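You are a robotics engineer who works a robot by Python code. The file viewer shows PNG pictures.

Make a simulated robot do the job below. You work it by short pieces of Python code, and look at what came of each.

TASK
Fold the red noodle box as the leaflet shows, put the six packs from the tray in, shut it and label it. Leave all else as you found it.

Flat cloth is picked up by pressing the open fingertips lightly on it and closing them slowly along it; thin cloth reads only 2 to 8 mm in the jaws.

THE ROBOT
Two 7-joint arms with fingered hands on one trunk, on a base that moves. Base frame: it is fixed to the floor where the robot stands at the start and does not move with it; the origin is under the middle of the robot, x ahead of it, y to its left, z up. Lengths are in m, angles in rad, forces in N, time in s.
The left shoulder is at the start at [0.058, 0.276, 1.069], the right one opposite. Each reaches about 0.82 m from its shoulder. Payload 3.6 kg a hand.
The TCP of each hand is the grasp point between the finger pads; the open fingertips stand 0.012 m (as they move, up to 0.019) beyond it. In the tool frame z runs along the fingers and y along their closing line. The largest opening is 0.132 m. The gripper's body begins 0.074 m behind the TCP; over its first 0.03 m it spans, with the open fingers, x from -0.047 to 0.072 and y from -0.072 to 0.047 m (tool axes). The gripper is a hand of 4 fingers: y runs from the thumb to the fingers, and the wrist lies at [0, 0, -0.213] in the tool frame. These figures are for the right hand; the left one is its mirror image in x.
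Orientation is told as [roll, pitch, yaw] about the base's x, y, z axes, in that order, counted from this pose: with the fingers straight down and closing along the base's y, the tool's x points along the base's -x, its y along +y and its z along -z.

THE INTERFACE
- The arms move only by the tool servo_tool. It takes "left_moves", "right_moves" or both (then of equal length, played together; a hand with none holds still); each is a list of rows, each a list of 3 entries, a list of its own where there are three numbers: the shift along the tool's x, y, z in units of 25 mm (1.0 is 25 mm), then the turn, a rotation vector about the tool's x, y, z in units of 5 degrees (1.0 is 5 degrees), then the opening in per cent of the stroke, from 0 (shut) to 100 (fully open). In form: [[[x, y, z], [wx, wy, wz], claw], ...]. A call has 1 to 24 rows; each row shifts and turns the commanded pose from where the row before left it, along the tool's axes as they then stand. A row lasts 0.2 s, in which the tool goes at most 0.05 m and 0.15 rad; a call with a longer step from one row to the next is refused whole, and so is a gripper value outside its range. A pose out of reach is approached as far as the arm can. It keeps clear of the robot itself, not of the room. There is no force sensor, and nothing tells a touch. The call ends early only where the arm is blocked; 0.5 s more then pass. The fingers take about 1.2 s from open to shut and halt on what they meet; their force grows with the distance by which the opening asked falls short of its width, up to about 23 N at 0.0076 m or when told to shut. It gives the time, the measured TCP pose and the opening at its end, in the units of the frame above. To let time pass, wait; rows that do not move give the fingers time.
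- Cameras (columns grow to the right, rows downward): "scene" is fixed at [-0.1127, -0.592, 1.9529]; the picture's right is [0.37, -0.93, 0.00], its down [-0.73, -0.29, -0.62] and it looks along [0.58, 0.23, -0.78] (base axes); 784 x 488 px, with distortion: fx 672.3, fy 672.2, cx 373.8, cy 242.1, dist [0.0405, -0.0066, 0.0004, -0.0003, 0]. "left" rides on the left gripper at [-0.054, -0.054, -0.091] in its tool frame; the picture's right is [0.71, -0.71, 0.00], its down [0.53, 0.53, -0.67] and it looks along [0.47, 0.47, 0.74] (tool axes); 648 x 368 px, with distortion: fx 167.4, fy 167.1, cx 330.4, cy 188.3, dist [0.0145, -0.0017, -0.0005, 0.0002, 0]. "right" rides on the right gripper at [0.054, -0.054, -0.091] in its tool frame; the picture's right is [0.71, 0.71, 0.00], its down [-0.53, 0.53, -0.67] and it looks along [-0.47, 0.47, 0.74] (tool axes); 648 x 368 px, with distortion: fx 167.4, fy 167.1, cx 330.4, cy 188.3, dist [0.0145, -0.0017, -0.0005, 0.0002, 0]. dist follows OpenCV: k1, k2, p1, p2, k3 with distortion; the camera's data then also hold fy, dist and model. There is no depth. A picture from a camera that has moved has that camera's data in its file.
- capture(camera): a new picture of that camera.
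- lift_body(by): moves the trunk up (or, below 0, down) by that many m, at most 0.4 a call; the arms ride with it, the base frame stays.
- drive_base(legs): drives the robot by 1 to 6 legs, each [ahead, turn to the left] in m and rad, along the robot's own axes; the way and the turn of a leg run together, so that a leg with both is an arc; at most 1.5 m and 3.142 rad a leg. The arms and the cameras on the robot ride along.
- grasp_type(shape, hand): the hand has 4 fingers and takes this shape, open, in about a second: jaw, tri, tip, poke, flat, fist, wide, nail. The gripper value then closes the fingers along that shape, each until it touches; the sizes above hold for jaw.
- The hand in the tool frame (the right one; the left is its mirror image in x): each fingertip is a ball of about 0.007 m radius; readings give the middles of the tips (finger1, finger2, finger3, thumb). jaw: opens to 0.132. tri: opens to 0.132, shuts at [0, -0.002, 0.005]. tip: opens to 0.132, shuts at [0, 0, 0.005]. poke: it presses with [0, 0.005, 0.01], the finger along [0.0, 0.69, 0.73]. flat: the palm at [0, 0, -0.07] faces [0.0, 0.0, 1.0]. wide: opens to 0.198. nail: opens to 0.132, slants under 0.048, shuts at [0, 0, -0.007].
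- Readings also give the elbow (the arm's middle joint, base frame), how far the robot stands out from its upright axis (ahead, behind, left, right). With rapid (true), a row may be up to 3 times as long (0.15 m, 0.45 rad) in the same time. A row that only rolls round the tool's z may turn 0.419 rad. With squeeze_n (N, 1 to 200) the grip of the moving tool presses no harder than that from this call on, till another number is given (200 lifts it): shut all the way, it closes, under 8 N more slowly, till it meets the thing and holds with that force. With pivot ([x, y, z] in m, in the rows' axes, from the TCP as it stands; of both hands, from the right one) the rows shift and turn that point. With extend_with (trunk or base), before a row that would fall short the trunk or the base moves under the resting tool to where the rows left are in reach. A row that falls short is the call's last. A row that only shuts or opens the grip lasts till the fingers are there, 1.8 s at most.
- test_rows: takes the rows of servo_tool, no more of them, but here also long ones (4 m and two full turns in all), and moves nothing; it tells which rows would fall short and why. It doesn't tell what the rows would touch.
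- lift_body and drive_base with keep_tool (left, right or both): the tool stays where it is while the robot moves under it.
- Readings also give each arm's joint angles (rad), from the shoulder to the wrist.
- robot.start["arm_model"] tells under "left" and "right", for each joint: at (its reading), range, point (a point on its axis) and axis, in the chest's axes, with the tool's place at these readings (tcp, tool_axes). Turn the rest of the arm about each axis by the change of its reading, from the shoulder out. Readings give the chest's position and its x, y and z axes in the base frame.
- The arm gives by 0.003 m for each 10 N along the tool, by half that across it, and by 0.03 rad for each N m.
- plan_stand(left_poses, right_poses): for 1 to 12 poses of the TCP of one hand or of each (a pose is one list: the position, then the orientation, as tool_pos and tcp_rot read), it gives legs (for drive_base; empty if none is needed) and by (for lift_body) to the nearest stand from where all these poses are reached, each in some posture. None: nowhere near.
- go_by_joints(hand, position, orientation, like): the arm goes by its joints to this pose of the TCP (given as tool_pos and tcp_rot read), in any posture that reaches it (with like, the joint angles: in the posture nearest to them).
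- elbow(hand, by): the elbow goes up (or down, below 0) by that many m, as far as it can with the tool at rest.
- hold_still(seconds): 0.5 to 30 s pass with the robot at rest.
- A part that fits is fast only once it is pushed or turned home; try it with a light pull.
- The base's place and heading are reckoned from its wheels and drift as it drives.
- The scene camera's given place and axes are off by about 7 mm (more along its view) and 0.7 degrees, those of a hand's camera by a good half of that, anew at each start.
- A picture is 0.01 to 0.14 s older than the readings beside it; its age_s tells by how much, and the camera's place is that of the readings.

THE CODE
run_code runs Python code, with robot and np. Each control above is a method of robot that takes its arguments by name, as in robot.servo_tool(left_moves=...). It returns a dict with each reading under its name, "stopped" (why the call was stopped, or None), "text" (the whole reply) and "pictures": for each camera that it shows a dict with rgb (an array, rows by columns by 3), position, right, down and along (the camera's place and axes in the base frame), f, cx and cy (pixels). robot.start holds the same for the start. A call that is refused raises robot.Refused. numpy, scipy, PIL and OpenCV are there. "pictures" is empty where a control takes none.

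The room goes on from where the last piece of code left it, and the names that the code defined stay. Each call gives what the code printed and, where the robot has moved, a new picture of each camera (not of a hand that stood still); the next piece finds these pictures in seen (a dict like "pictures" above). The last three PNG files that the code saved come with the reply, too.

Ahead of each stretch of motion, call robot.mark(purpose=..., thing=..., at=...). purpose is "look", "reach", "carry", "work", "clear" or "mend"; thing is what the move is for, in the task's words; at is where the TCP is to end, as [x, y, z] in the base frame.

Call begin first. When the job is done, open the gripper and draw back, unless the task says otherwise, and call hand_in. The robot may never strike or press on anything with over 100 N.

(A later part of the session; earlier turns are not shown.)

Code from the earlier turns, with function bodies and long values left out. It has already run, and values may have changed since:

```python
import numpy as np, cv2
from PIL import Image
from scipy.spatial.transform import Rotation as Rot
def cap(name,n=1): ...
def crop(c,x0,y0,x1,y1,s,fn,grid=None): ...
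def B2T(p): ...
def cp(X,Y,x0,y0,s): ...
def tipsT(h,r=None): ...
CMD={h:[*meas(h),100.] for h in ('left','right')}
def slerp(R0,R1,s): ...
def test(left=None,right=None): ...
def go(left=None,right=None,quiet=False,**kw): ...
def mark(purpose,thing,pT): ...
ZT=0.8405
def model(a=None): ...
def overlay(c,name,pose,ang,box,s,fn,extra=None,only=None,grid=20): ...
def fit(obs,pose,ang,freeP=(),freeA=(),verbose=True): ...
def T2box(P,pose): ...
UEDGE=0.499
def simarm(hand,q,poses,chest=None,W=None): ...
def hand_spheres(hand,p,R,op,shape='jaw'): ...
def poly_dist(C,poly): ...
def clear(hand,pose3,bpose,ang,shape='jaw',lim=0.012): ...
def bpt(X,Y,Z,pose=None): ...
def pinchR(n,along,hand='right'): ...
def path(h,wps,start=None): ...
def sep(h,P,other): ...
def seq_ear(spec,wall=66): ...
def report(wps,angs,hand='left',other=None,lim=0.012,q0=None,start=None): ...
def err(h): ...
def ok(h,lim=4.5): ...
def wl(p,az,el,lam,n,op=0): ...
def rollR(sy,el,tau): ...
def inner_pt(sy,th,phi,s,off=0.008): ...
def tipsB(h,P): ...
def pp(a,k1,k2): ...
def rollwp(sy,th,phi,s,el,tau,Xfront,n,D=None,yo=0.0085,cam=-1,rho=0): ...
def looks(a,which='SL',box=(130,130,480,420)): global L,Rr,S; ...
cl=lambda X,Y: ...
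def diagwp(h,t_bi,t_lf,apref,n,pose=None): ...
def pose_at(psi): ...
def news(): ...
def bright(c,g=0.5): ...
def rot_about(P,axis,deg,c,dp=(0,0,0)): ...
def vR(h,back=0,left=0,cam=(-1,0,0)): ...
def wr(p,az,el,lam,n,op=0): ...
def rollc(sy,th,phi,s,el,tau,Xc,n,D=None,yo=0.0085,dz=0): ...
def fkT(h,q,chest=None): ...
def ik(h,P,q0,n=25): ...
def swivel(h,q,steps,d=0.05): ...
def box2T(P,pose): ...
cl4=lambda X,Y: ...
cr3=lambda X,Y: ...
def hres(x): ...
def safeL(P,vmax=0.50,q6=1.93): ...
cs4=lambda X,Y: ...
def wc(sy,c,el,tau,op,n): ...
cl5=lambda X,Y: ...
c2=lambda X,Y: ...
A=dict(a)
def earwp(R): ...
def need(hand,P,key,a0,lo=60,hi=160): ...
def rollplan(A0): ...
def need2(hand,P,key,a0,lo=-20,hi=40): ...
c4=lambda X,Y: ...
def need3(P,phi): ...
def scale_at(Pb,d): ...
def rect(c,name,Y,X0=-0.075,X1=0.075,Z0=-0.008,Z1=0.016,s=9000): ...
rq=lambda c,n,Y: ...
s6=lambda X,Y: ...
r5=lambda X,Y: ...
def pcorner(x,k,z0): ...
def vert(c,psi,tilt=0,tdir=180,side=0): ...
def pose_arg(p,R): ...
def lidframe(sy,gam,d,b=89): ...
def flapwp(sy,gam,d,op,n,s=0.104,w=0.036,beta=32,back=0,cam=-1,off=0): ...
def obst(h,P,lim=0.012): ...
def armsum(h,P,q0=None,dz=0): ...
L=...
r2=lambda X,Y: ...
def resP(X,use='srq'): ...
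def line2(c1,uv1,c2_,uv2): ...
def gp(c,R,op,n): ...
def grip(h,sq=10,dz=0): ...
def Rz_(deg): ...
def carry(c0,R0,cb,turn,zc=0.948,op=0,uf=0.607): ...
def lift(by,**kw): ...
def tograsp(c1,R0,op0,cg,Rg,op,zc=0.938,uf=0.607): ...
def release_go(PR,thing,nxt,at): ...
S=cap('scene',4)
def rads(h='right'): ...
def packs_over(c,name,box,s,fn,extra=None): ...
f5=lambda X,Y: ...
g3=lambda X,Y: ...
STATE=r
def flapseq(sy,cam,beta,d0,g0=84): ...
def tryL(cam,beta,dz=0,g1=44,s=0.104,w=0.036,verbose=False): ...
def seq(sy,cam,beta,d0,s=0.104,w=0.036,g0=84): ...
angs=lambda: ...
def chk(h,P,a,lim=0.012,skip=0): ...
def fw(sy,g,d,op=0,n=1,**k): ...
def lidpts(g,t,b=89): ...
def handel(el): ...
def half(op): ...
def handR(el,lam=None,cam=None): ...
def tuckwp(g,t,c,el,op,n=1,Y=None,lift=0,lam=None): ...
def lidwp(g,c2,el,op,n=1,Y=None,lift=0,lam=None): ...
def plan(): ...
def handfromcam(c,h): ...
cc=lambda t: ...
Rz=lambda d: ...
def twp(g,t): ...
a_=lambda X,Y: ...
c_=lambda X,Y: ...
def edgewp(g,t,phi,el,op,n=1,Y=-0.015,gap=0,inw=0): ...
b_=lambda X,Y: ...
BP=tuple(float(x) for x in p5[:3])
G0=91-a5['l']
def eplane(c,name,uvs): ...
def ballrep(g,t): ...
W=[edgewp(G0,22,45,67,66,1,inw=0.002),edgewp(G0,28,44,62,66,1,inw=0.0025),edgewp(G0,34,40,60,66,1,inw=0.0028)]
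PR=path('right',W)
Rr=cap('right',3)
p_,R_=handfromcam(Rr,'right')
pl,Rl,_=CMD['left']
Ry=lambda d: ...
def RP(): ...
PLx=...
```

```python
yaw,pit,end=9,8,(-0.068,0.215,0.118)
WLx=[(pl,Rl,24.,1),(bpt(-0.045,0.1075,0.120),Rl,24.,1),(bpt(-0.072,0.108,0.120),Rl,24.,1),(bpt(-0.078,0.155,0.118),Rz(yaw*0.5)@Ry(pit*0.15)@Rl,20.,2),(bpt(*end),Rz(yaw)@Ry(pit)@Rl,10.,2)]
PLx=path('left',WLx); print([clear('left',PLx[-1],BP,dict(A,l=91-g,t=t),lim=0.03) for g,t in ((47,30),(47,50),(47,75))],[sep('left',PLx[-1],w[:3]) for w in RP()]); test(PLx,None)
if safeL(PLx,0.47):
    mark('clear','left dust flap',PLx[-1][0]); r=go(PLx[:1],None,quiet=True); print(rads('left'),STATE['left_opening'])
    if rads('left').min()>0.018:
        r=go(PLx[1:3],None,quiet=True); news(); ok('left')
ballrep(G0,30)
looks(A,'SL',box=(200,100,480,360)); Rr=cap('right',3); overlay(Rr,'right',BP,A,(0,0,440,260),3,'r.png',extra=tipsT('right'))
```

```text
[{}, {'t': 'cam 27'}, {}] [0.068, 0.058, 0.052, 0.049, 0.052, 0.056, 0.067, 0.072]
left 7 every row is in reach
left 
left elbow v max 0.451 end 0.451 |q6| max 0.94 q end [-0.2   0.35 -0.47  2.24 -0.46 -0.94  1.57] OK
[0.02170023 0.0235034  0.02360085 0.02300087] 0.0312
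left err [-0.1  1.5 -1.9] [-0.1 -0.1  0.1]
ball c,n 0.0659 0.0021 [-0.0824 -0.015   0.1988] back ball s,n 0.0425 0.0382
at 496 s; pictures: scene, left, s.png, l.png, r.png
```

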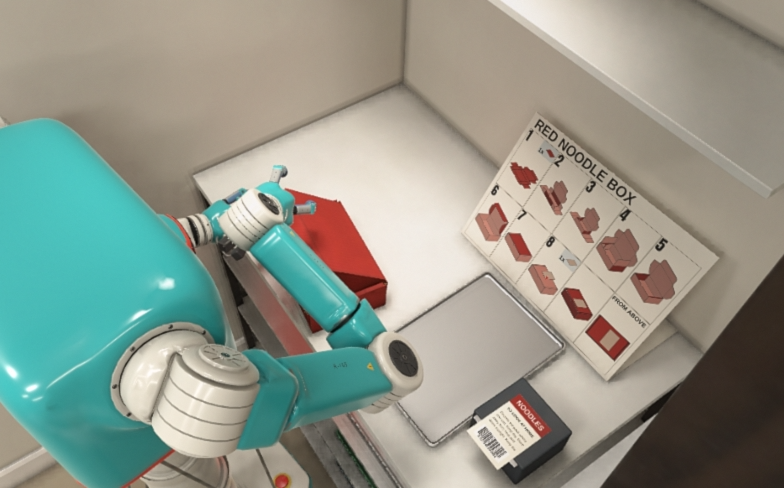

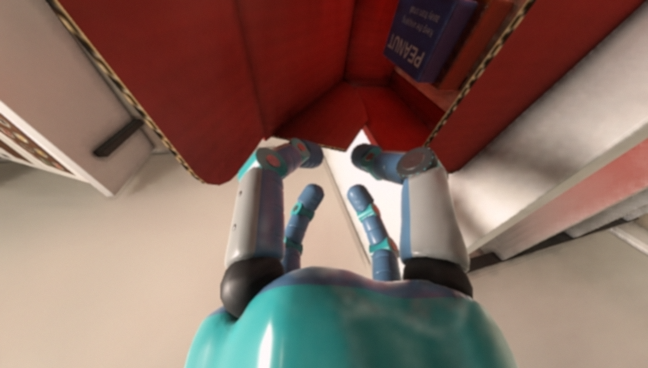

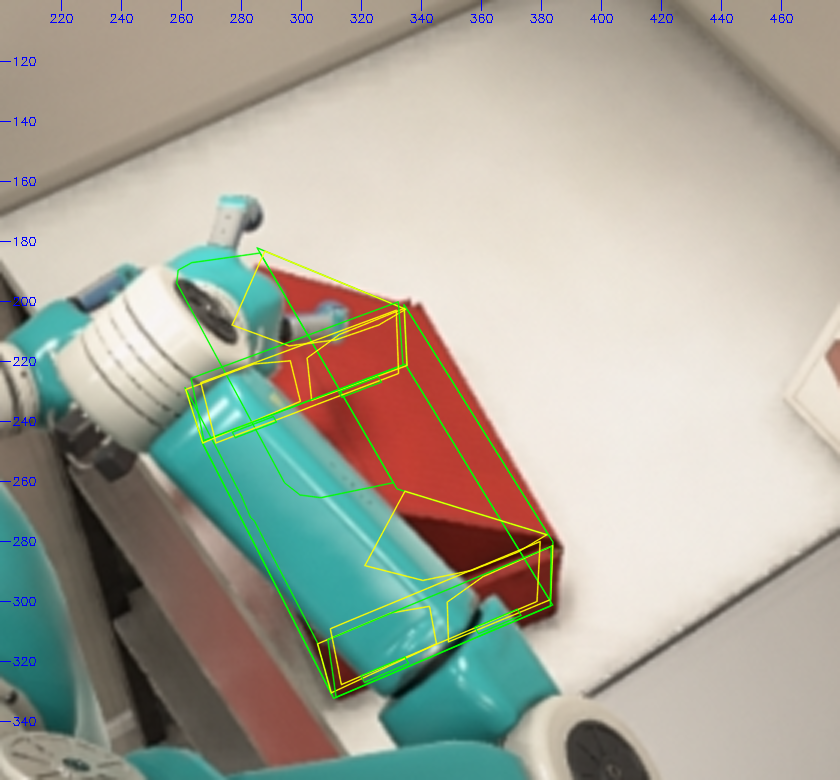

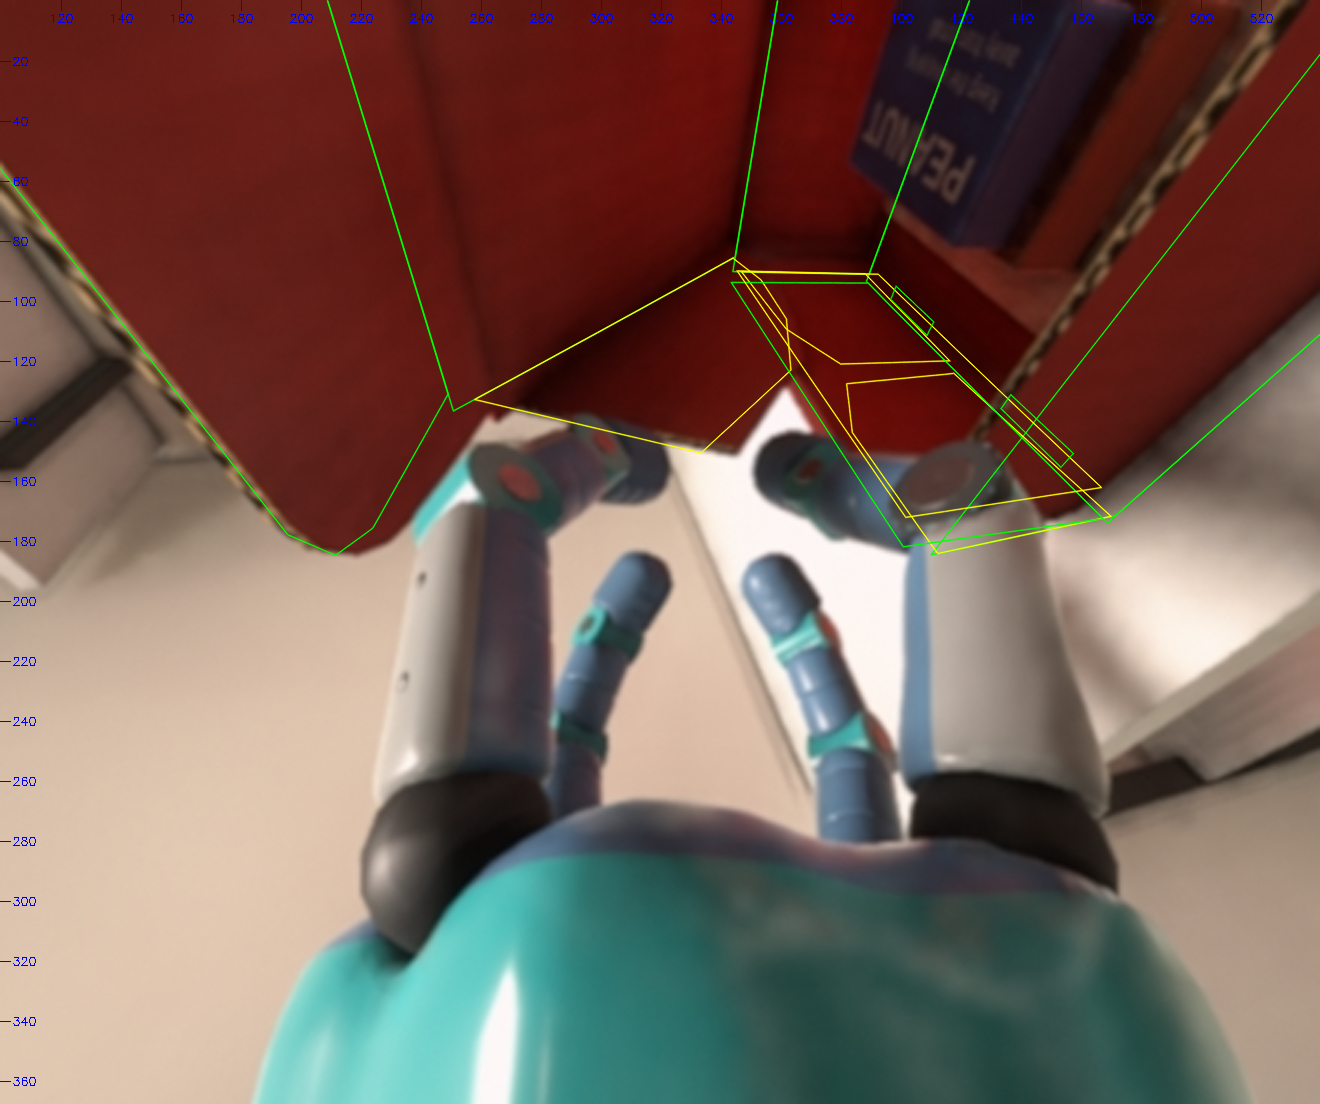

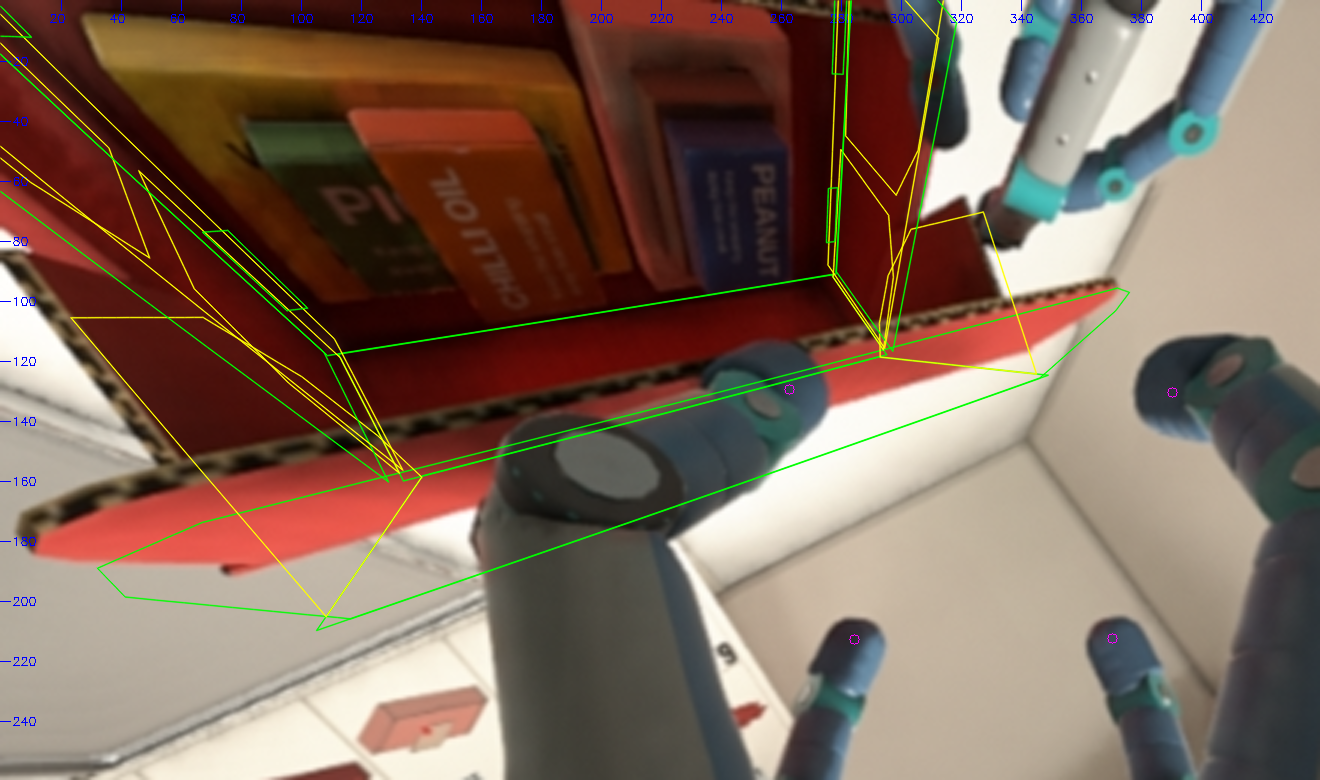

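```python
crop(bright(S,0.8),240,170,410,350,5.5,'a.png',10)
crop(bright(Rr,0.6),0,0,400,230,3.3,'b.png',20)
crop(bright(L,0.6),80,0,648,240,2.3,'c.png',20)
```

```text
at 496 s; pictures: a.png, b.png, c.png
```

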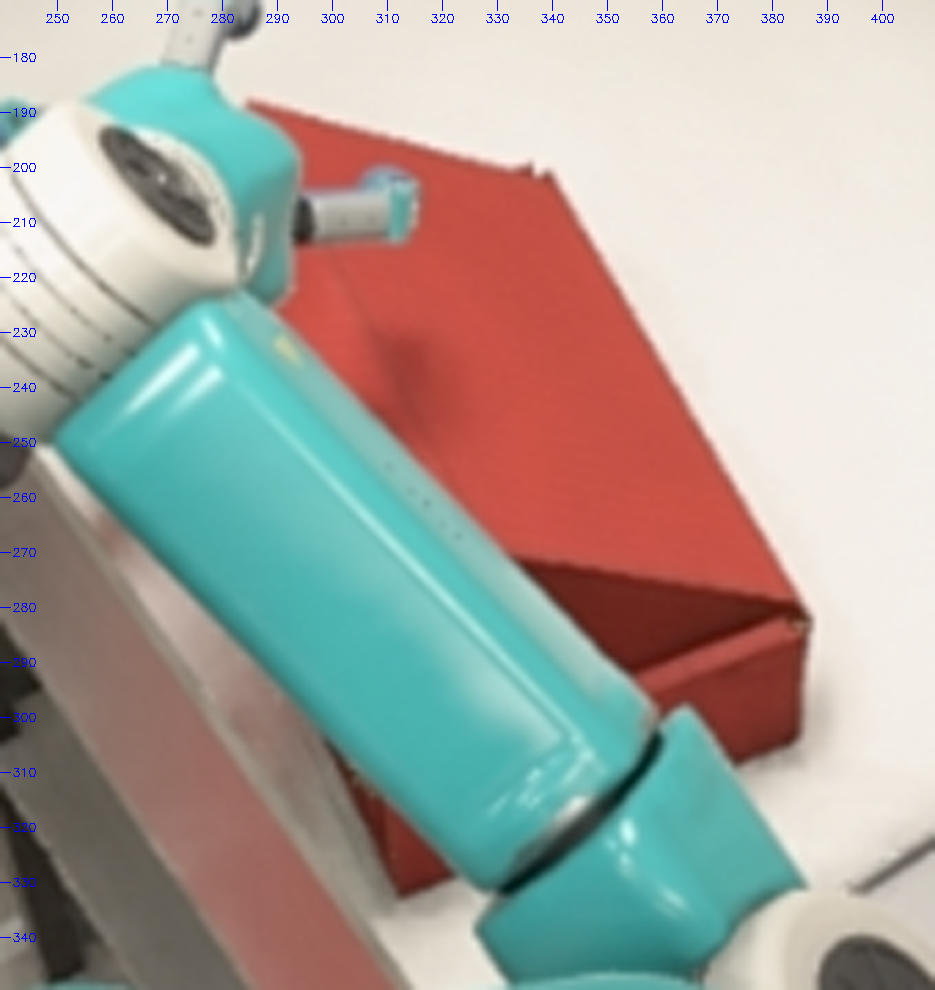

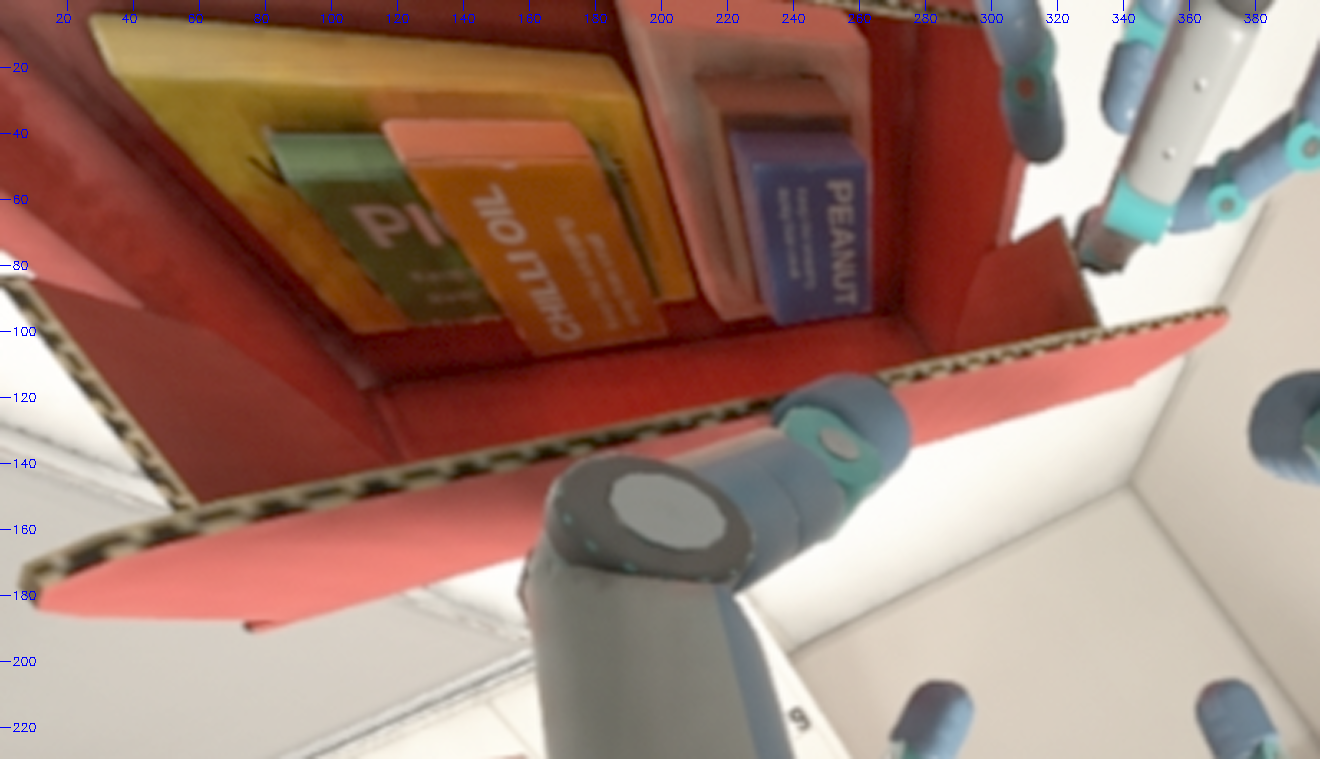

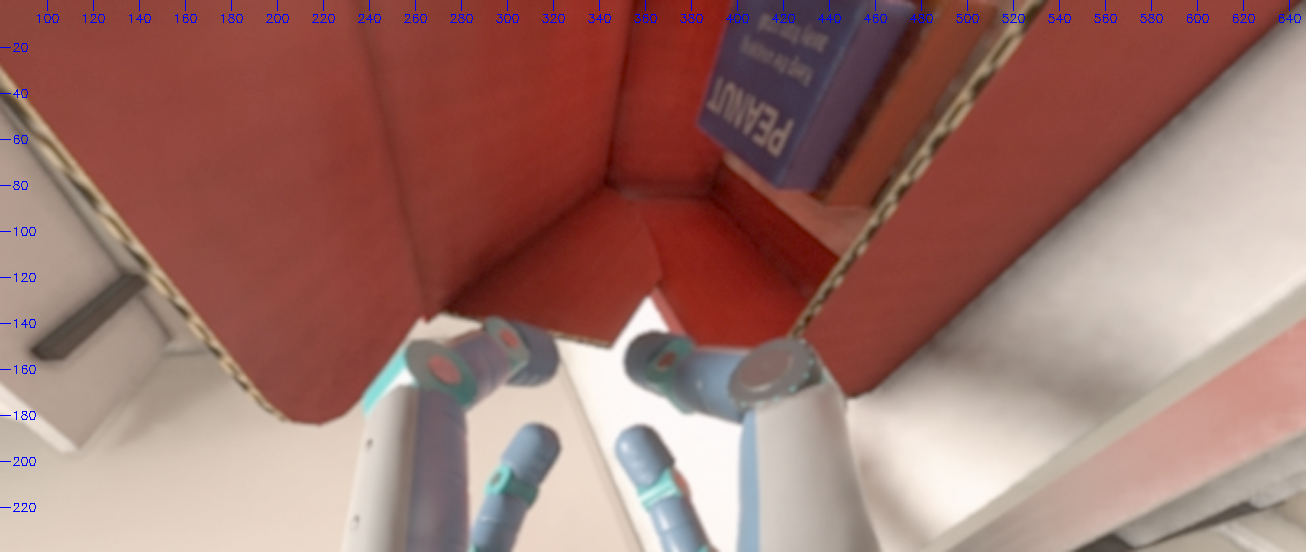

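```python
c_=lambda X,Y: cp(X,Y,80,0,2.3)
obs=[(S,'scene','base',0,a_(401,894)),(S,'scene','base',1,a_(799,739)),(S,'scene','b',1,a_(808,619)),(S,'scene','b',2,a_(549,175)),(S,'scene','l',2,a_(250,103)),
 (Rr,'right','l',1,b_(247,627)),(Rr,'right','l',2,b_(1135,381)),(Rr,'right','dL',4,b_(1058,218)),(Rr,'right','t',('e',3),b_(400,473)),(Rr,'right','t',('e',3),b_(1100,333)),
 (L,'left','l',2,c_(428,319)),(L,'left','t',('e',3),c_(60,152)),(L,'left','t',('e',3),c_(240,375)),(L,'left','b',2,c_(608,184)),(L,'left','dL',4,c_(611,347)),(L,'left','f',('e',6),c_(1290,12)),(L,'left','f',('e',6),c_(900,368)),(L,'left','f',('e',4),c_(830,282))]
p6,a6=fit(obs,list(BP)+[0,0,0],A,(0,1,2,3,4,5),('l','t','f','dL'))
print(box2T(model(a6)['base'],p6).round(4))
p6b,a6b=fit(obs,list(BP)+[0,0,0],A,(0,1,2,3,4,5),('l','t','f','dL','b'))
print(box2T(model(a6b)['base'],p6b).round(4))
overlay(S,'scene',p6,a6,(240,170,410,350),5.5,'s.png'); overlay(Rr,'right',p6,a6,(0,0,400,230),3.3,'r.png'); overlay(L,'left',p6,a6,(80,0,648,240),2.3,'l.png')
```

```text
pose [ 0.6104  0.1596 -9.8103 -1.2127 -0.     -0.3287] {'l': 48.6, 't': 16.3, 'f': 89.9, 'dL': 85.7} res 1.6
[[0.5135 0.0587 0.8413]
 [0.6676 0.032  0.8446]
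 [0.7072 0.2606 0.8433]
 [0.5531 0.2873 0.84  ]]
pose [ 0.6103  0.1596 -9.8192 -1.3377 -0.     -0.3389] {'l': 48.9, 't': 16.2, 'f': 90.1, 'dL': 85.6, 'b': 88.7} res 1.6
[[0.5135 0.0587 0.8411]
 [0.6675 0.032  0.8448]
 [0.7071 0.2606 0.8434]
 [0.5531 0.2872 0.8398]]
at 496 s; pictures: s.png, r.png, l.png
```

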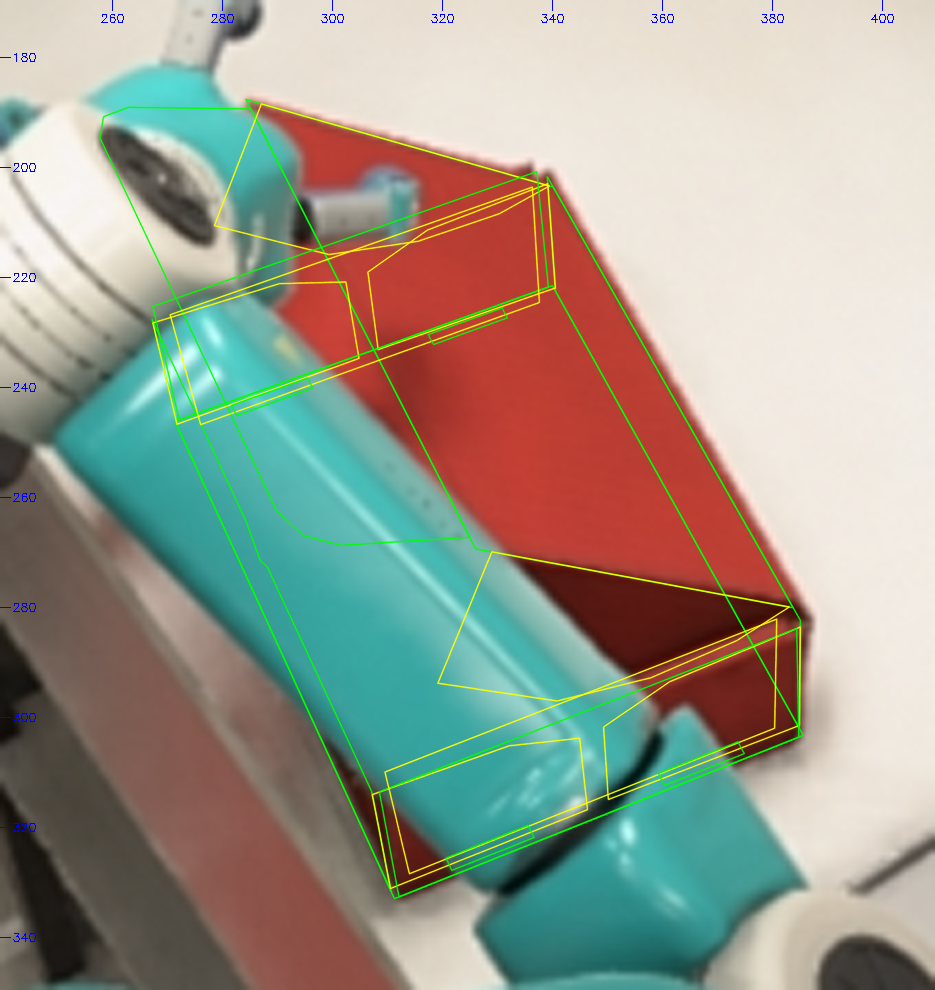

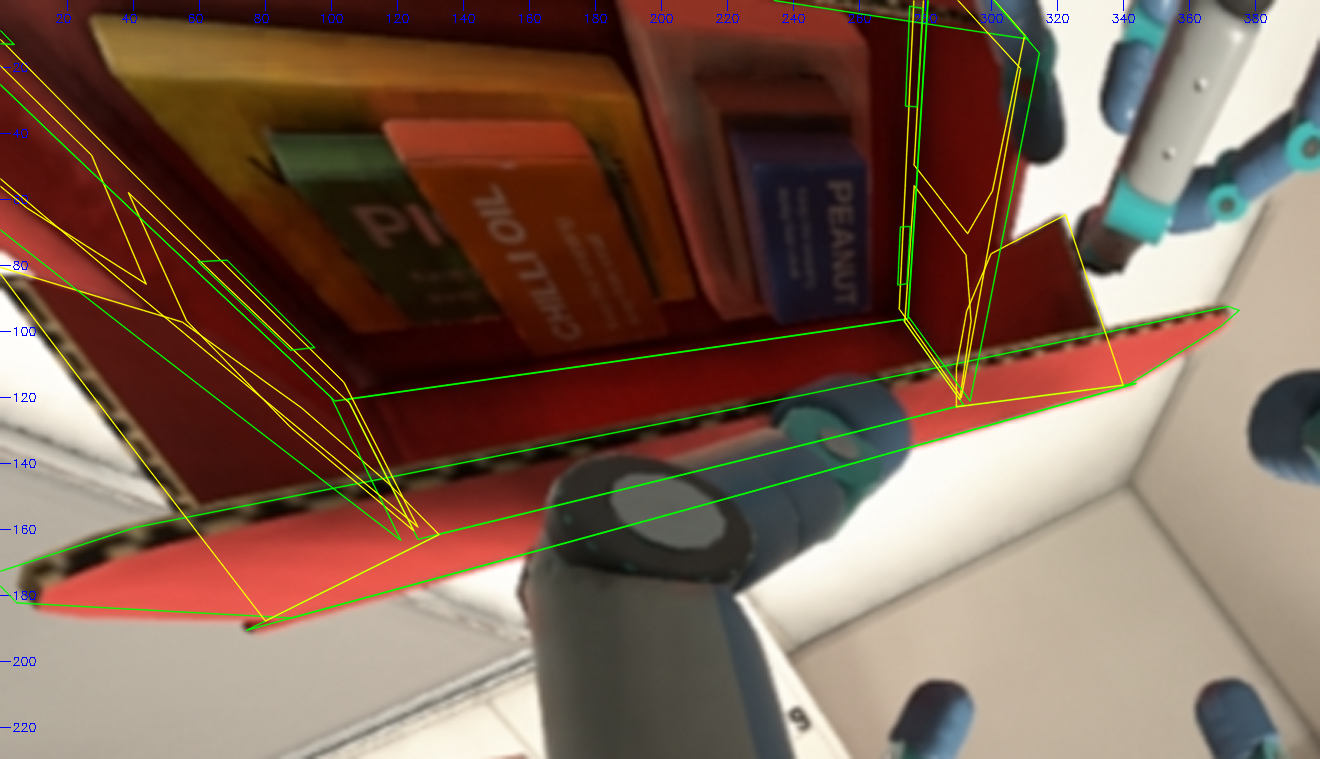

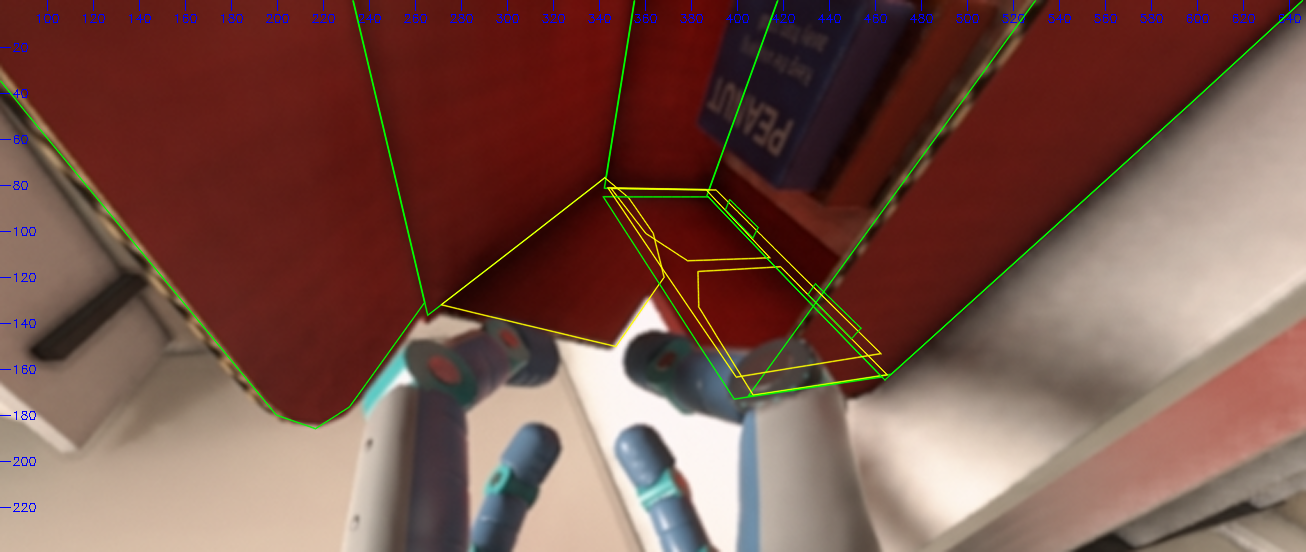

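```python
p5,a5=fit(obs,list(BP)+[0,0],A,(0,1,2),('l','t','f','dL'))
BP=tuple(float(x) for x in p5[:3]); A.update(l=a5['l'],t=a5['t'],f=88,dL=87); G0=91-a5['l']; print(G0)
ballrep(G0,A['t']); print(err('right'),np.array(STATE['right_fingertips']).round(4))
print('cmd ball',tipsB('right',CMD['right'])[3].round(4))
```

```text
pose [ 0.609   0.1606 -9.5107  0.      0.    ] {'l': 49.4, 't': 16.2, 'f': 88.9, 'dL': 85.8} res 2.0
41.60834780189698
ball c,n 0.0631 0.0071 [-0.0854 -0.0142  0.1988] back ball s,n 0.0396 0.0565
(array([-1.73411669, -0.23523189, -0.03900197]), array([ 0.05316006, -0.05138216,  0.08362256])) [[ 0.0499  0.0004  0.0049]
 [ 0.0002  0.05    0.0044]
 [-0.0509 -0.001   0.0047]
 [ 0.0004 -0.0502  0.0051]]
cmd ball [-0.0837 -0.0142  0.1986]
at 496 s; pictures: none, as the robot has not moved
```

```python
print(seen.keys())
old=seen.get('right')
a=crop(bright(Rr,0.6),200,95,320,155,10,'a.png',10)
if old is not None:
    b=crop(bright(old,0.6),200,95,320,155,10,'b.png',10); Image.fromarray(np.vstack([b,a])).save('a.png'); print(old['position'],Rr['position'])
```

```text
dict_keys(['scene', 'right', 'left'])
[ 0.4385 -0.1292  1.1046] [ 0.4385 -0.1292  1.1046]
at 496 s; pictures: b.png, a.png
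```

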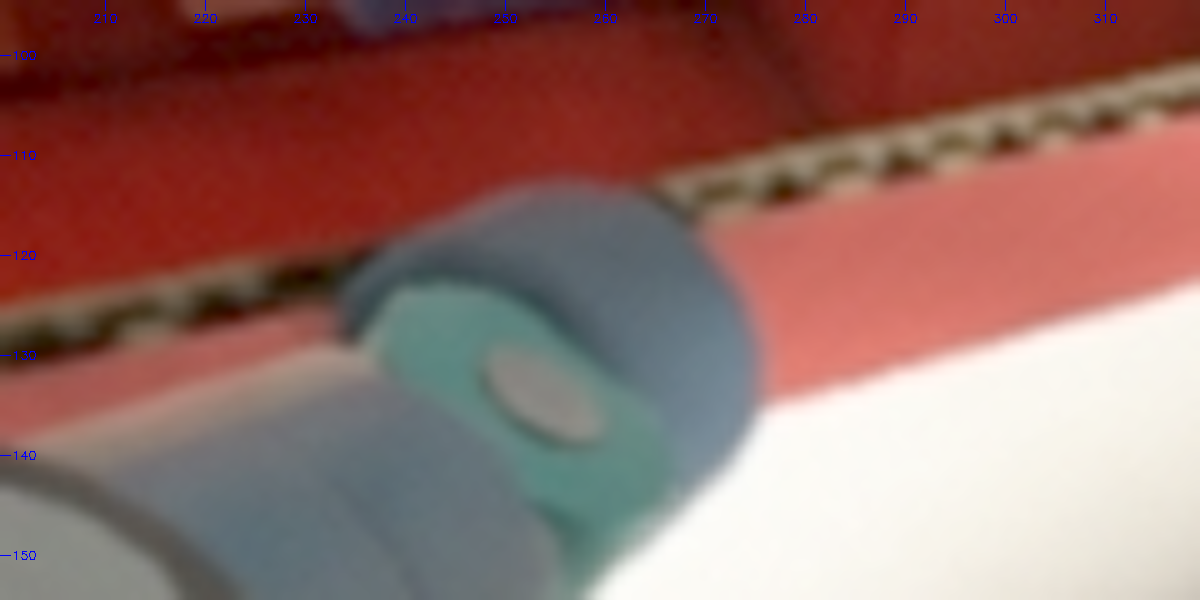

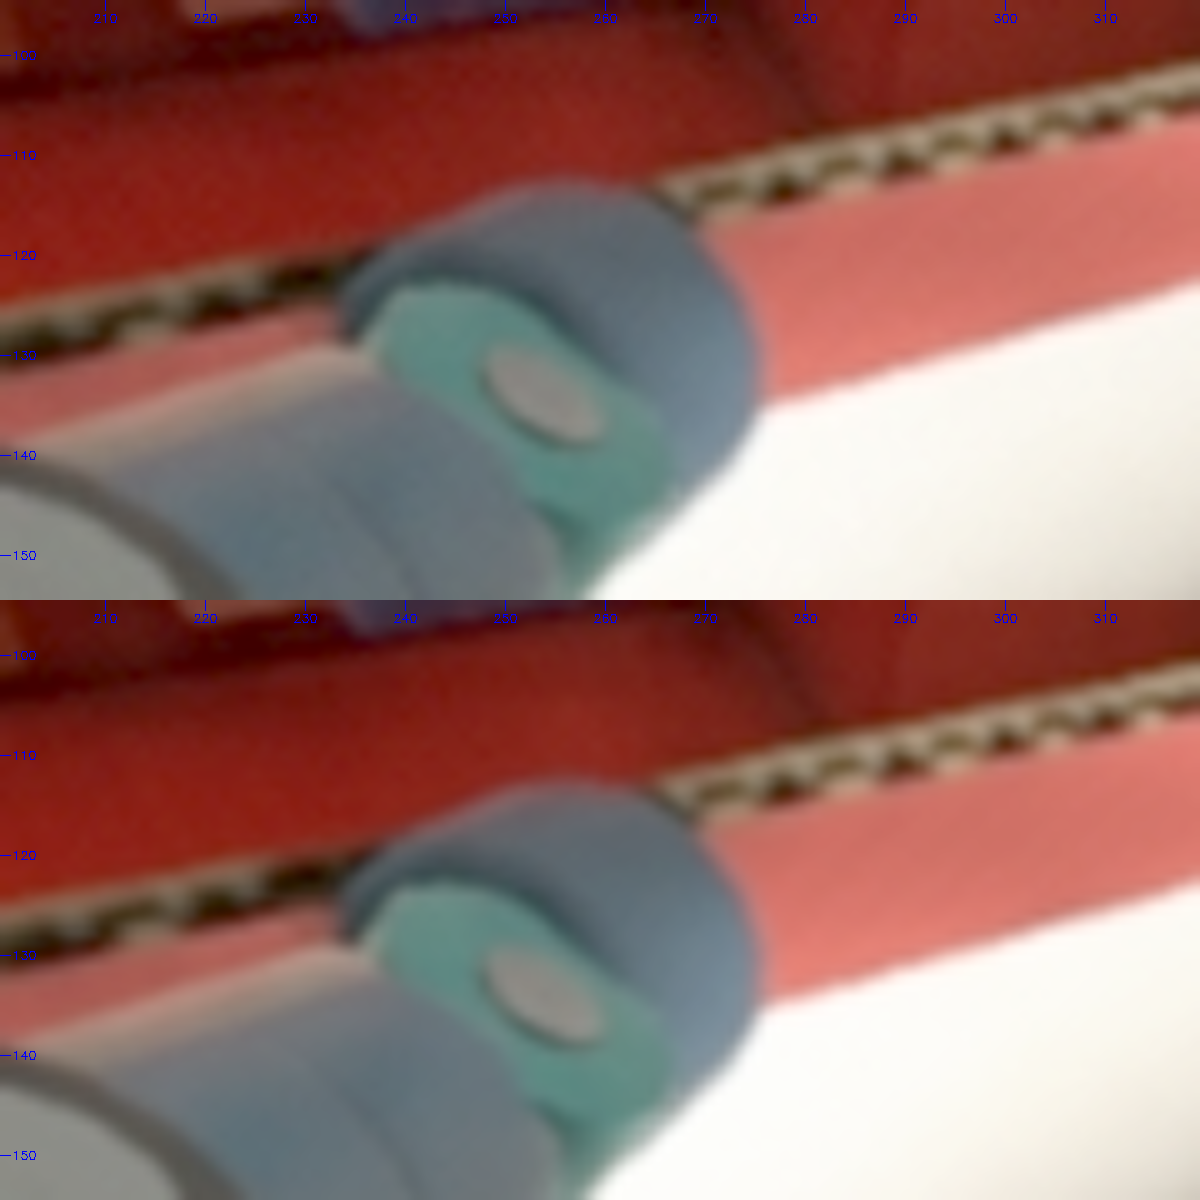

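```python
def braceR(lean,fwd,cam,yaw=0):
    l,fw_=np.radians(lean),np.radians(fwd); z=np.array([np.sin(fw_),-np.sin(l)*np.cos(fw_),-np.cos(l)*np.cos(fw_)])
    fr=np.array([-1.,0,0]); fr-=z*(fr@z); fr/=np.linalg.norm(fr); rt=np.cross(fr,z); rt*=np.sign(-rt[1])
    Q=Rz(yaw); return pinchR(Q@{'front':fr,'right':rt,'back':-fr,'left':-rt}[cam],Q@z,'left')
def wp(c,R,op,n): return (bpt(*c)-R[:,2]*0.005,R,float(op),n)
pl,Rl,_=CMD['left']
for cam in ('right','left','back'):
  for lean,fwd in ((25,12),(30,20),(20,20)):
    Rt=braceR(lean,fwd,cam)
    W=[wp((-0.075,0.16,0.122),Rz(3)@Ry(4)@Rl,24,2),wp((-0.02,0.20,0.13),slerp(Rl,Rt,0.2),30,2),wp((0.07,0.19,0.135),slerp(Rl,Rt,0.5),50,2),wp((0.135,0.10,0.11),slerp(Rl,Rt,0.85),75,2),wp((0.145,0.01,0.06),Rt,80,2),wp((0.135,0.0,0.042),Rt,80,1)]
    P=path('left',W); print(cam,lean,fwd,end=' '); armsum('left',P)
```

```text
right 25 12 left 14 q min [-0.27  0.02 -0.63  0.72 -0.69 -1.3   1.04] max [ 1.02  0.55 -0.47  2.25  0.99 -0.79  1.61] elbow v 0.35 0.526 cab 0.856 end [ 0.97  0.02 -0.61  0.75  0.97 -1.19  1.06] [0.45 0.35 1.12]
right 30 20 left 14 q min [-0.27  0.11 -0.65  0.95 -0.69 -1.15  1.12] max [ 0.89  0.57 -0.47  2.25  1.01 -0.79  1.61] elbow v 0.381 0.53 cab 0.888 end [ 0.85  0.11 -0.65  0.96  0.98 -1.06  1.13] [0.43 0.38 1.09]
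right 20 20 left 14 q min [-0.27  0.05 -0.65  0.98 -0.69 -1.26  1.21] max [ 0.9   0.53 -0.48  2.25  0.78 -0.79  1.61] elbow v 0.364 0.519 cab 0.871 end [ 0.86  0.05 -0.65  0.99  0.75 -1.15  1.23] [0.43 0.36 1.09]
left 25 12 left 27 q min [-0.27  0.19 -1.75  0.73 -0.98 -0.85  1.03] max [ 1.38  0.99 -0.57  2.25 -0.36  0.77  1.61] elbow v 0.369 0.616 cab 0.874 end [ 1.36  0.19 -1.75  0.76 -0.98  0.72  1.06] [0.49 0.37 1.21]
left 30 20 left 27 q min [-0.27  0.26 -1.78  0.96 -1.03 -0.85  1.12] max [ 1.35  0.95 -0.57  2.25 -0.44  0.51  1.61] elbow v 0.404 0.609 cab 0.909 end [ 1.34  0.3  -1.78  0.97 -1.03  0.46  1.15] [0.49 0.4  1.21]
left 20 20 left 27 q min [-0.27  0.16 -2.23  0.98 -0.69 -0.85  1.11] max [ 1.6   1.02 -0.58  2.25 -0.29  0.37  1.61] elbow v 0.348 0.619 cab 0.853 end [ 1.59  0.16 -2.23  1.   -0.67  0.32  1.17] [0.5  0.35 1.27]
back 25 12 left 19 q min [-0.27 -0.29 -0.63  0.72 -0.69 -1.65  1.58] max [ 0.97  0.31  0.29  2.25  0.18 -0.79  2.32] elbow v 0.279 0.435 cab 0.786 end [ 0.92 -0.29  0.27  0.74  0.16 -1.38  2.32] [0.43 0.28 1.11]
back 30 20 left 19 q min [-0.27 -0.31 -0.63  0.94 -0.69 -1.57  1.58] max [ 0.8   0.31  0.23  2.25  0.26 -0.79  2.31] elbow v 0.28 0.44 cab 0.79 end [ 0.75 -0.31  0.21  0.95  0.25 -1.33  2.3 ] [0.4  0.28 1.07]
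back 20 20 left 18 q min [-0.27 -0.35 -0.63  0.97 -0.69 -1.56  1.58] max [ 0.81  0.31  0.18  2.25  0.07 -0.79  2.36] elbow v 0.265 0.436 cab 0.776 end [ 0.76 -0.35  0.16  0.98  0.05 -1.33  2.35] [0.39 0.26 1.07]
at 496 s; pictures: none, as the robot has not moved
```

```python
def mind(h,P,a,skip=()):
    C,rad,nm=hand_spheres(h,*P[:3]); m=1
    for k,poly in MOD.items():
        if k[0] in 'sei' or k in skip or k=='base': continue
        m=min(m,(poly_dist(C,poly)-rad-0.0015).min())
    return min(m,(C[:,2]-rad-ZT)[C[:,0]>UEDGE-0.03].min() if (C[:,0]>UEDGE-0.03).any() else 1)
MOD={k:box2T(v,BP) for k,v in model(A).items()}
Rt=braceR(25,15,'right',5); 
def bpath(x):
    return [wp((-0.076,0.16,0.122),Rz(x[0])@Ry(x[1])@Rl,24,2),wp(x[2:5],Rz(x[5])@slerp(Rl,Rt,x[6]),24,2),wp(x[7:10],Rz(x[10])@slerp(Rl,Rt,x[11]),40,2),wp((0.135,0.09,0.115),slerp(Rl,Rt,0.9),70,2),wp((0.150,0.01,0.062),Rt,80,2)]
def cost(x,v=False):
    P=path('left',bpath(x)); sa=simarm('left',STATE['left_joint angles'],P); ev=max(e[1] for q,e in sa); d=[mind('left',p,A) for p in P]; s=min(sep('left',p,CMD['right']) for p in P)
    if v: print(len(P),'elbow',round(ev,3),'clear',np.round(d,3),'sep',s)
    return max(ev-0.47,0)*3+max(0.02-min(d[1:]),0)*5+max(0.035-s,0)*3+len(P)*0.002
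rng=np.random.default_rng(0); x=np.array([5,4,-0.03,0.215,0.135,12,0.25,0.07,0.20,0.14,10,0.55]); sg=np.array([2,2,.008,.008,.008,3,.04,.008,.008,.008,3,.04]); c=cost(x,True)
import time; t0=time.time()
while time.time()-t0<40:
    y=x+sg*rng.normal(size=12)*(rng.random(12)<0.4); cy=cost(y)
    if cy<c: x,c=y,cy
print(x.round(3)); cost(x,True); XB=x
P=path('left',bpath(x)); safeL(P); test(P,None)
for X in (0.15,0.14,0.135,0.13): w=wp((X,0.0,0.045),Rt,80,1); print(X,clear('left',w[:3],BP,A,lim=0.015),tipsB('left',w).round(3).tolist())
```

```text
14 elbow 0.467 clear [ 0.016  0.022  0.009 -0.001  0.014  0.039  0.045  0.034  0.034  0.028
  0.019  0.011  0.006  0.007] sep 0.046
[ 5.     3.736 -0.03   0.216  0.135 12.794  0.319  0.086  0.189  0.13
 15.244  0.55 ]
14 elbow 0.466 clear [0.016 0.022 0.007 0.007 0.019 0.031 0.038 0.034 0.037 0.026 0.019 0.011
 0.006 0.007] sep 0.044
left elbow v max 0.466 end 0.337 |q6| max 1.43 q end [ 0.9  -0.05 -0.34  0.85  0.66 -1.26  1.11] OK
left 14 every row is in reach
left 
0.15 {'b': 'f3 6', 'l': 'f3 9', 'table': 'f3 12'} [[0.194, -0.03, 0.073], [0.187, 0.046, 0.037], [0.106, 0.03, 0.017], [0.113, -0.046, 0.053]]
0.14 {'b': 'f3 -4', 'l': 'f3 -1', 'table': 'f3 12'} [[0.184, -0.03, 0.073], [0.177, 0.046, 0.037], [0.096, 0.03, 0.017], [0.103, -0.046, 0.053]]
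0.135 {'base': 'f3 13', 'b': 'f3 -9', 'l': 'f3 -5', 'table': 'f3 12'} [[0.179, -0.03, 0.073], [0.172, 0.046, 0.037], [0.091, 0.03, 0.017], [0.098, -0.046, 0.053]]
0.13 {'base': 'f3 11', 'b': 'f3 -10', 'l': 'f3 -8', 'table': 'f3 12'} [[0.174, -0.03, 0.073], [0.167, 0.046, 0.037], [0.086, 0.03, 0.017], [0.093, -0.046, 0.053]]
at 496 s; pictures: scene
```

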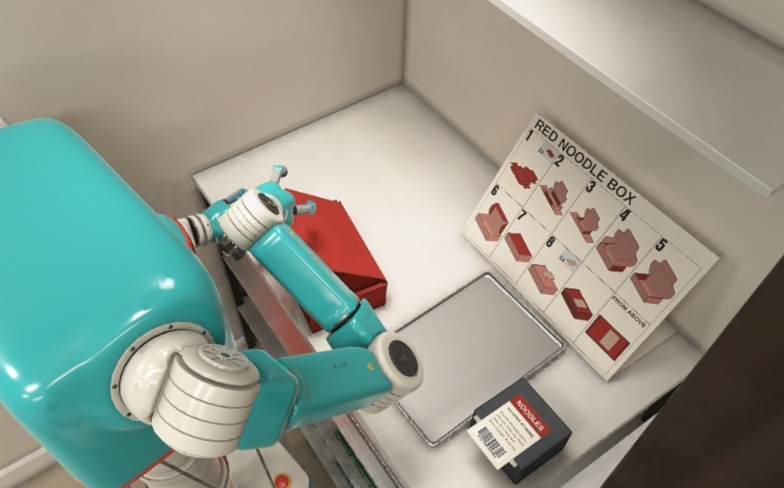

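```python
def fclear(w):
    C,rad,nm=hand_spheres('left',*w[:3]); nm=np.array(nm); d=np.minimum(poly_dist(C,MOD['b']),poly_dist(C,MOD['l']))-rad-0.0015
    return {k:(round(d[nm==k].min()*1000,1),T2box(C[nm==k][d[nm==k].argmin()],BP).round(3).tolist()) for k in ('f3','f4','body')}
for yaw in (0,-3,-6):
    Rt=braceR(17,14,'right',yaw); w=wp((0.138,-0.008,0.052),Rt,80,1); print(yaw,fclear(w),tipsB('left',w)[2:].round(3).tolist())
Rt=braceR(17,14,'right',-3)
def bpath(x):
    return [wp((-0.080,0.165,0.122),Rz(x[0])@Ry(x[1])@Rl,24,2),wp(x[12:15],Rz(x[15])@slerp(Rl,Rt,x[16]),24,1),wp(x[2:5],Rz(x[5])@slerp(Rl,Rt,x[6]),24,2),wp(x[7:10],Rz(x[10])@slerp(Rl,Rt,x[11]),40,2),wp((0.14,0.09,0.115),slerp(Rl,Rt,0.9),70,2),wp((0.153,0.0,0.068),Rt,80,2)]
def cost(x,v=False):
    P=path('left',bpath(x)); sa=simarm('left',STATE['left_joint angles'],P); ev=max(e[1] for q,e in sa); d=[mind('left',p,A) for p in P]; s=min(sep('left',p,CMD['right']) for p in P)
    if v: print(len(P),'elbow',round(ev,3),'clear',np.round(d,3),'sep',s,'q4',min(q[3] for q,e in sa).round(2))
    return max(ev-0.475,0)*3+max(0.022-min(d[1:-3]),0)*5+max(0.035-s,0)*3+len(P)*0.002
x=np.array([5,3,0.01,0.225,0.14,16,0.38,0.09,0.19,0.135,15,0.58,-0.06,0.215,0.128,10,0.1]); sg=np.array([2,2,.008,.008,.008,3,.04,.008,.008,.008,3,.04,.008,.006,.008,2,.03]); c=cost(x,True); t0=time.time()
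while time.time()-t0<50:
    y=x+sg*rng.normal(size=17)*(rng.random(17)<0.3); cy=cost(y)
    if cy<c: x,c=y,cy
print(x.round(3)); cost(x,True); XB=x
P=path('left',bpath(x)); safeL(P); test(P,None)
```

```text
0 {'f3': (np.float64(-1.0), [0.089, 0.04, 0.071]), 'f4': (np.float64(3.0), [0.092, -0.046, 0.072]), 'body': (np.float64(32.7), [0.086, 0.024, 0.129])} [[0.097, 0.029, 0.03], [0.097, -0.051, 0.055]]
-3 {'f3': (np.float64(1.4), [0.091, 0.042, 0.071]), 'f4': (np.float64(1.2), [0.091, -0.044, 0.072]), 'body': (np.float64(33.9), [0.087, 0.027, 0.129])} [[0.099, 0.032, 0.03], [0.095, -0.049, 0.055]]
-6 {'f3': (np.float64(4.0), [0.094, 0.045, 0.071]), 'f4': (np.float64(-0.5), [0.089, -0.041, 0.072]), 'body': (np.float64(35.2), [0.089, 0.029, 0.129])} [[0.101, 0.034, 0.03], [0.093, -0.047, 0.055]]
16 elbow 0.47 clear [ 0.017  0.028  0.032  0.022 -0.001  0.004  0.027  0.043  0.043  0.037
  0.037  0.036  0.03   0.022  0.018  0.018] sep 0.061 q4 0.7
[-1.294  0.93   0.017  0.24   0.146 18.229  0.386  0.08   0.176  0.14
  4.025  0.447 -0.087  0.224  0.183 12.235  0.063]
16 elbow 0.47 clear [0.019 0.033 0.043 0.048 0.026 0.026 0.044 0.04  0.027 0.025 0.032 0.035
 0.03  0.022 0.018 0.018] sep 0.054 q4 0.71
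left elbow v max 0.470 end 0.320 |q6| max 1.45 q end [ 1.03 -0.07 -0.44  0.71  0.68 -1.29  1.02] NOT OK
left 16 every row is in reach
left
at 496 s; pictures: scene
```

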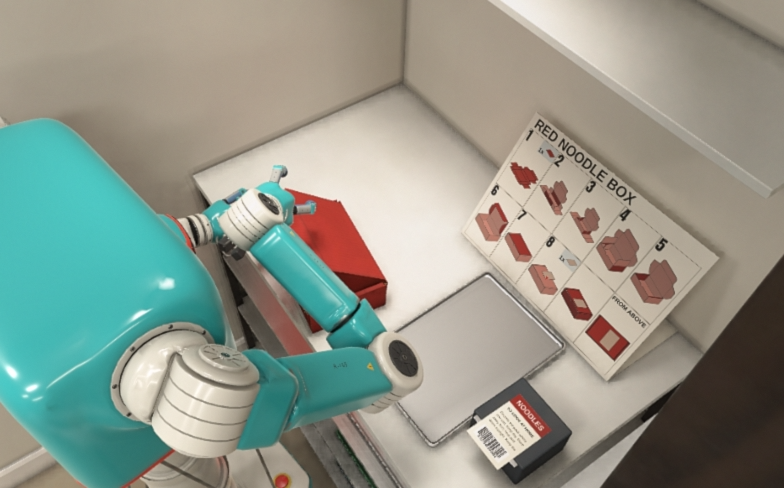

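```python
def cost(x,v=False):
    P=path('left',bpath(x)); sa=simarm('left',STATE['left_joint angles'],P); ev=max(e[1] for q,e in sa); d=[mind('left',p,A) for p in P]; s=min(sep('left',p,CMD['right']) for p in P); q4=max(q[3] for q,e in sa)
    if v: print(len(P),'elbow',round(ev,3),'clear',np.round(d,3),'sep',s,'q4',q4.round(2),'q2',min(q[1] for q,e in sa).round(2))
    return max(ev-0.475,0)*3+max(0.02-min(d[1:-3]),0)*5+max(0.035-s,0)*3+len(P)*0.002+max(q4-2.38,0)*0.3
c=cost(x,True); t0=time.time()
while time.time()-t0<45:
    y=x+sg*rng.normal(size=17)*(rng.random(17)<0.3); cy=cost(y)
    if cy<=c: x,c=y,cy
print(x.round(3)); cost(x,True); XB=x
P=path('left',bpath(x)); safeL(P); test(P,None)
for p in P: print(T2box(p[0],BP).round(3),p[1][:,2].round(2),round(p[2]))
```

```text
16 elbow 0.47 clear [0.019 0.033 0.043 0.048 0.026 0.026 0.044 0.04  0.027 0.025 0.032 0.035
 0.03  0.022 0.018 0.018] sep 0.054 q4 2.43 q2 -0.07
[-3.148  2.162  0.021  0.253  0.163 22.611  0.459  0.069  0.154  0.172
  6.648  0.641 -0.068  0.229  0.162 14.352  0.072]
16 elbow 0.47 clear [0.019 0.033 0.035 0.023 0.021 0.044 0.074 0.06  0.044 0.043 0.043 0.042
 0.03  0.022 0.018 0.018] sep 0.05 q4 2.32 q2 -0.1
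left elbow v max 0.470 end 0.315 |q6| max 1.60 q end [ 1.02 -0.1  -0.36  0.7   0.6  -1.31  0.99] OK
left 16 every row is in reach
left 
[-0.082  0.137  0.122] [ 0.96  0.02 -0.3 ] 24
[-0.085  0.164  0.124] [ 0.95 -0.01 -0.31] 24
[-0.079  0.196  0.143] [ 0.94  0.12 -0.33] 24
[-0.072  0.227  0.163] [ 0.9   0.24 -0.35] 24
[-0.042  0.235  0.164] [ 0.86  0.21 -0.47] 24
[-0.012  0.243  0.166] [ 0.79  0.17 -0.58] 24
[0.017 0.251 0.167] [ 0.72  0.13 -0.69] 24
[0.034 0.219 0.17 ] [ 0.68  0.03 -0.73] 29
[0.05  0.187 0.173] [ 0.64 -0.07 -0.77] 35
[0.066 0.155 0.176] [ 0.57 -0.16 -0.8 ] 40
[0.09  0.134 0.157] [ 0.48 -0.22 -0.85] 50
[0.114 0.112 0.138] [ 0.39 -0.27 -0.88] 60
[0.138 0.091 0.12 ] [ 0.29 -0.31 -0.91] 70
[0.143 0.061 0.104] [ 0.25 -0.31 -0.92] 73
[0.147 0.031 0.088] [ 0.21 -0.32 -0.92] 77
[0.152 0.001 0.073] [ 0.17 -0.33 -0.93] 80
at 496 s; pictures: scene
```

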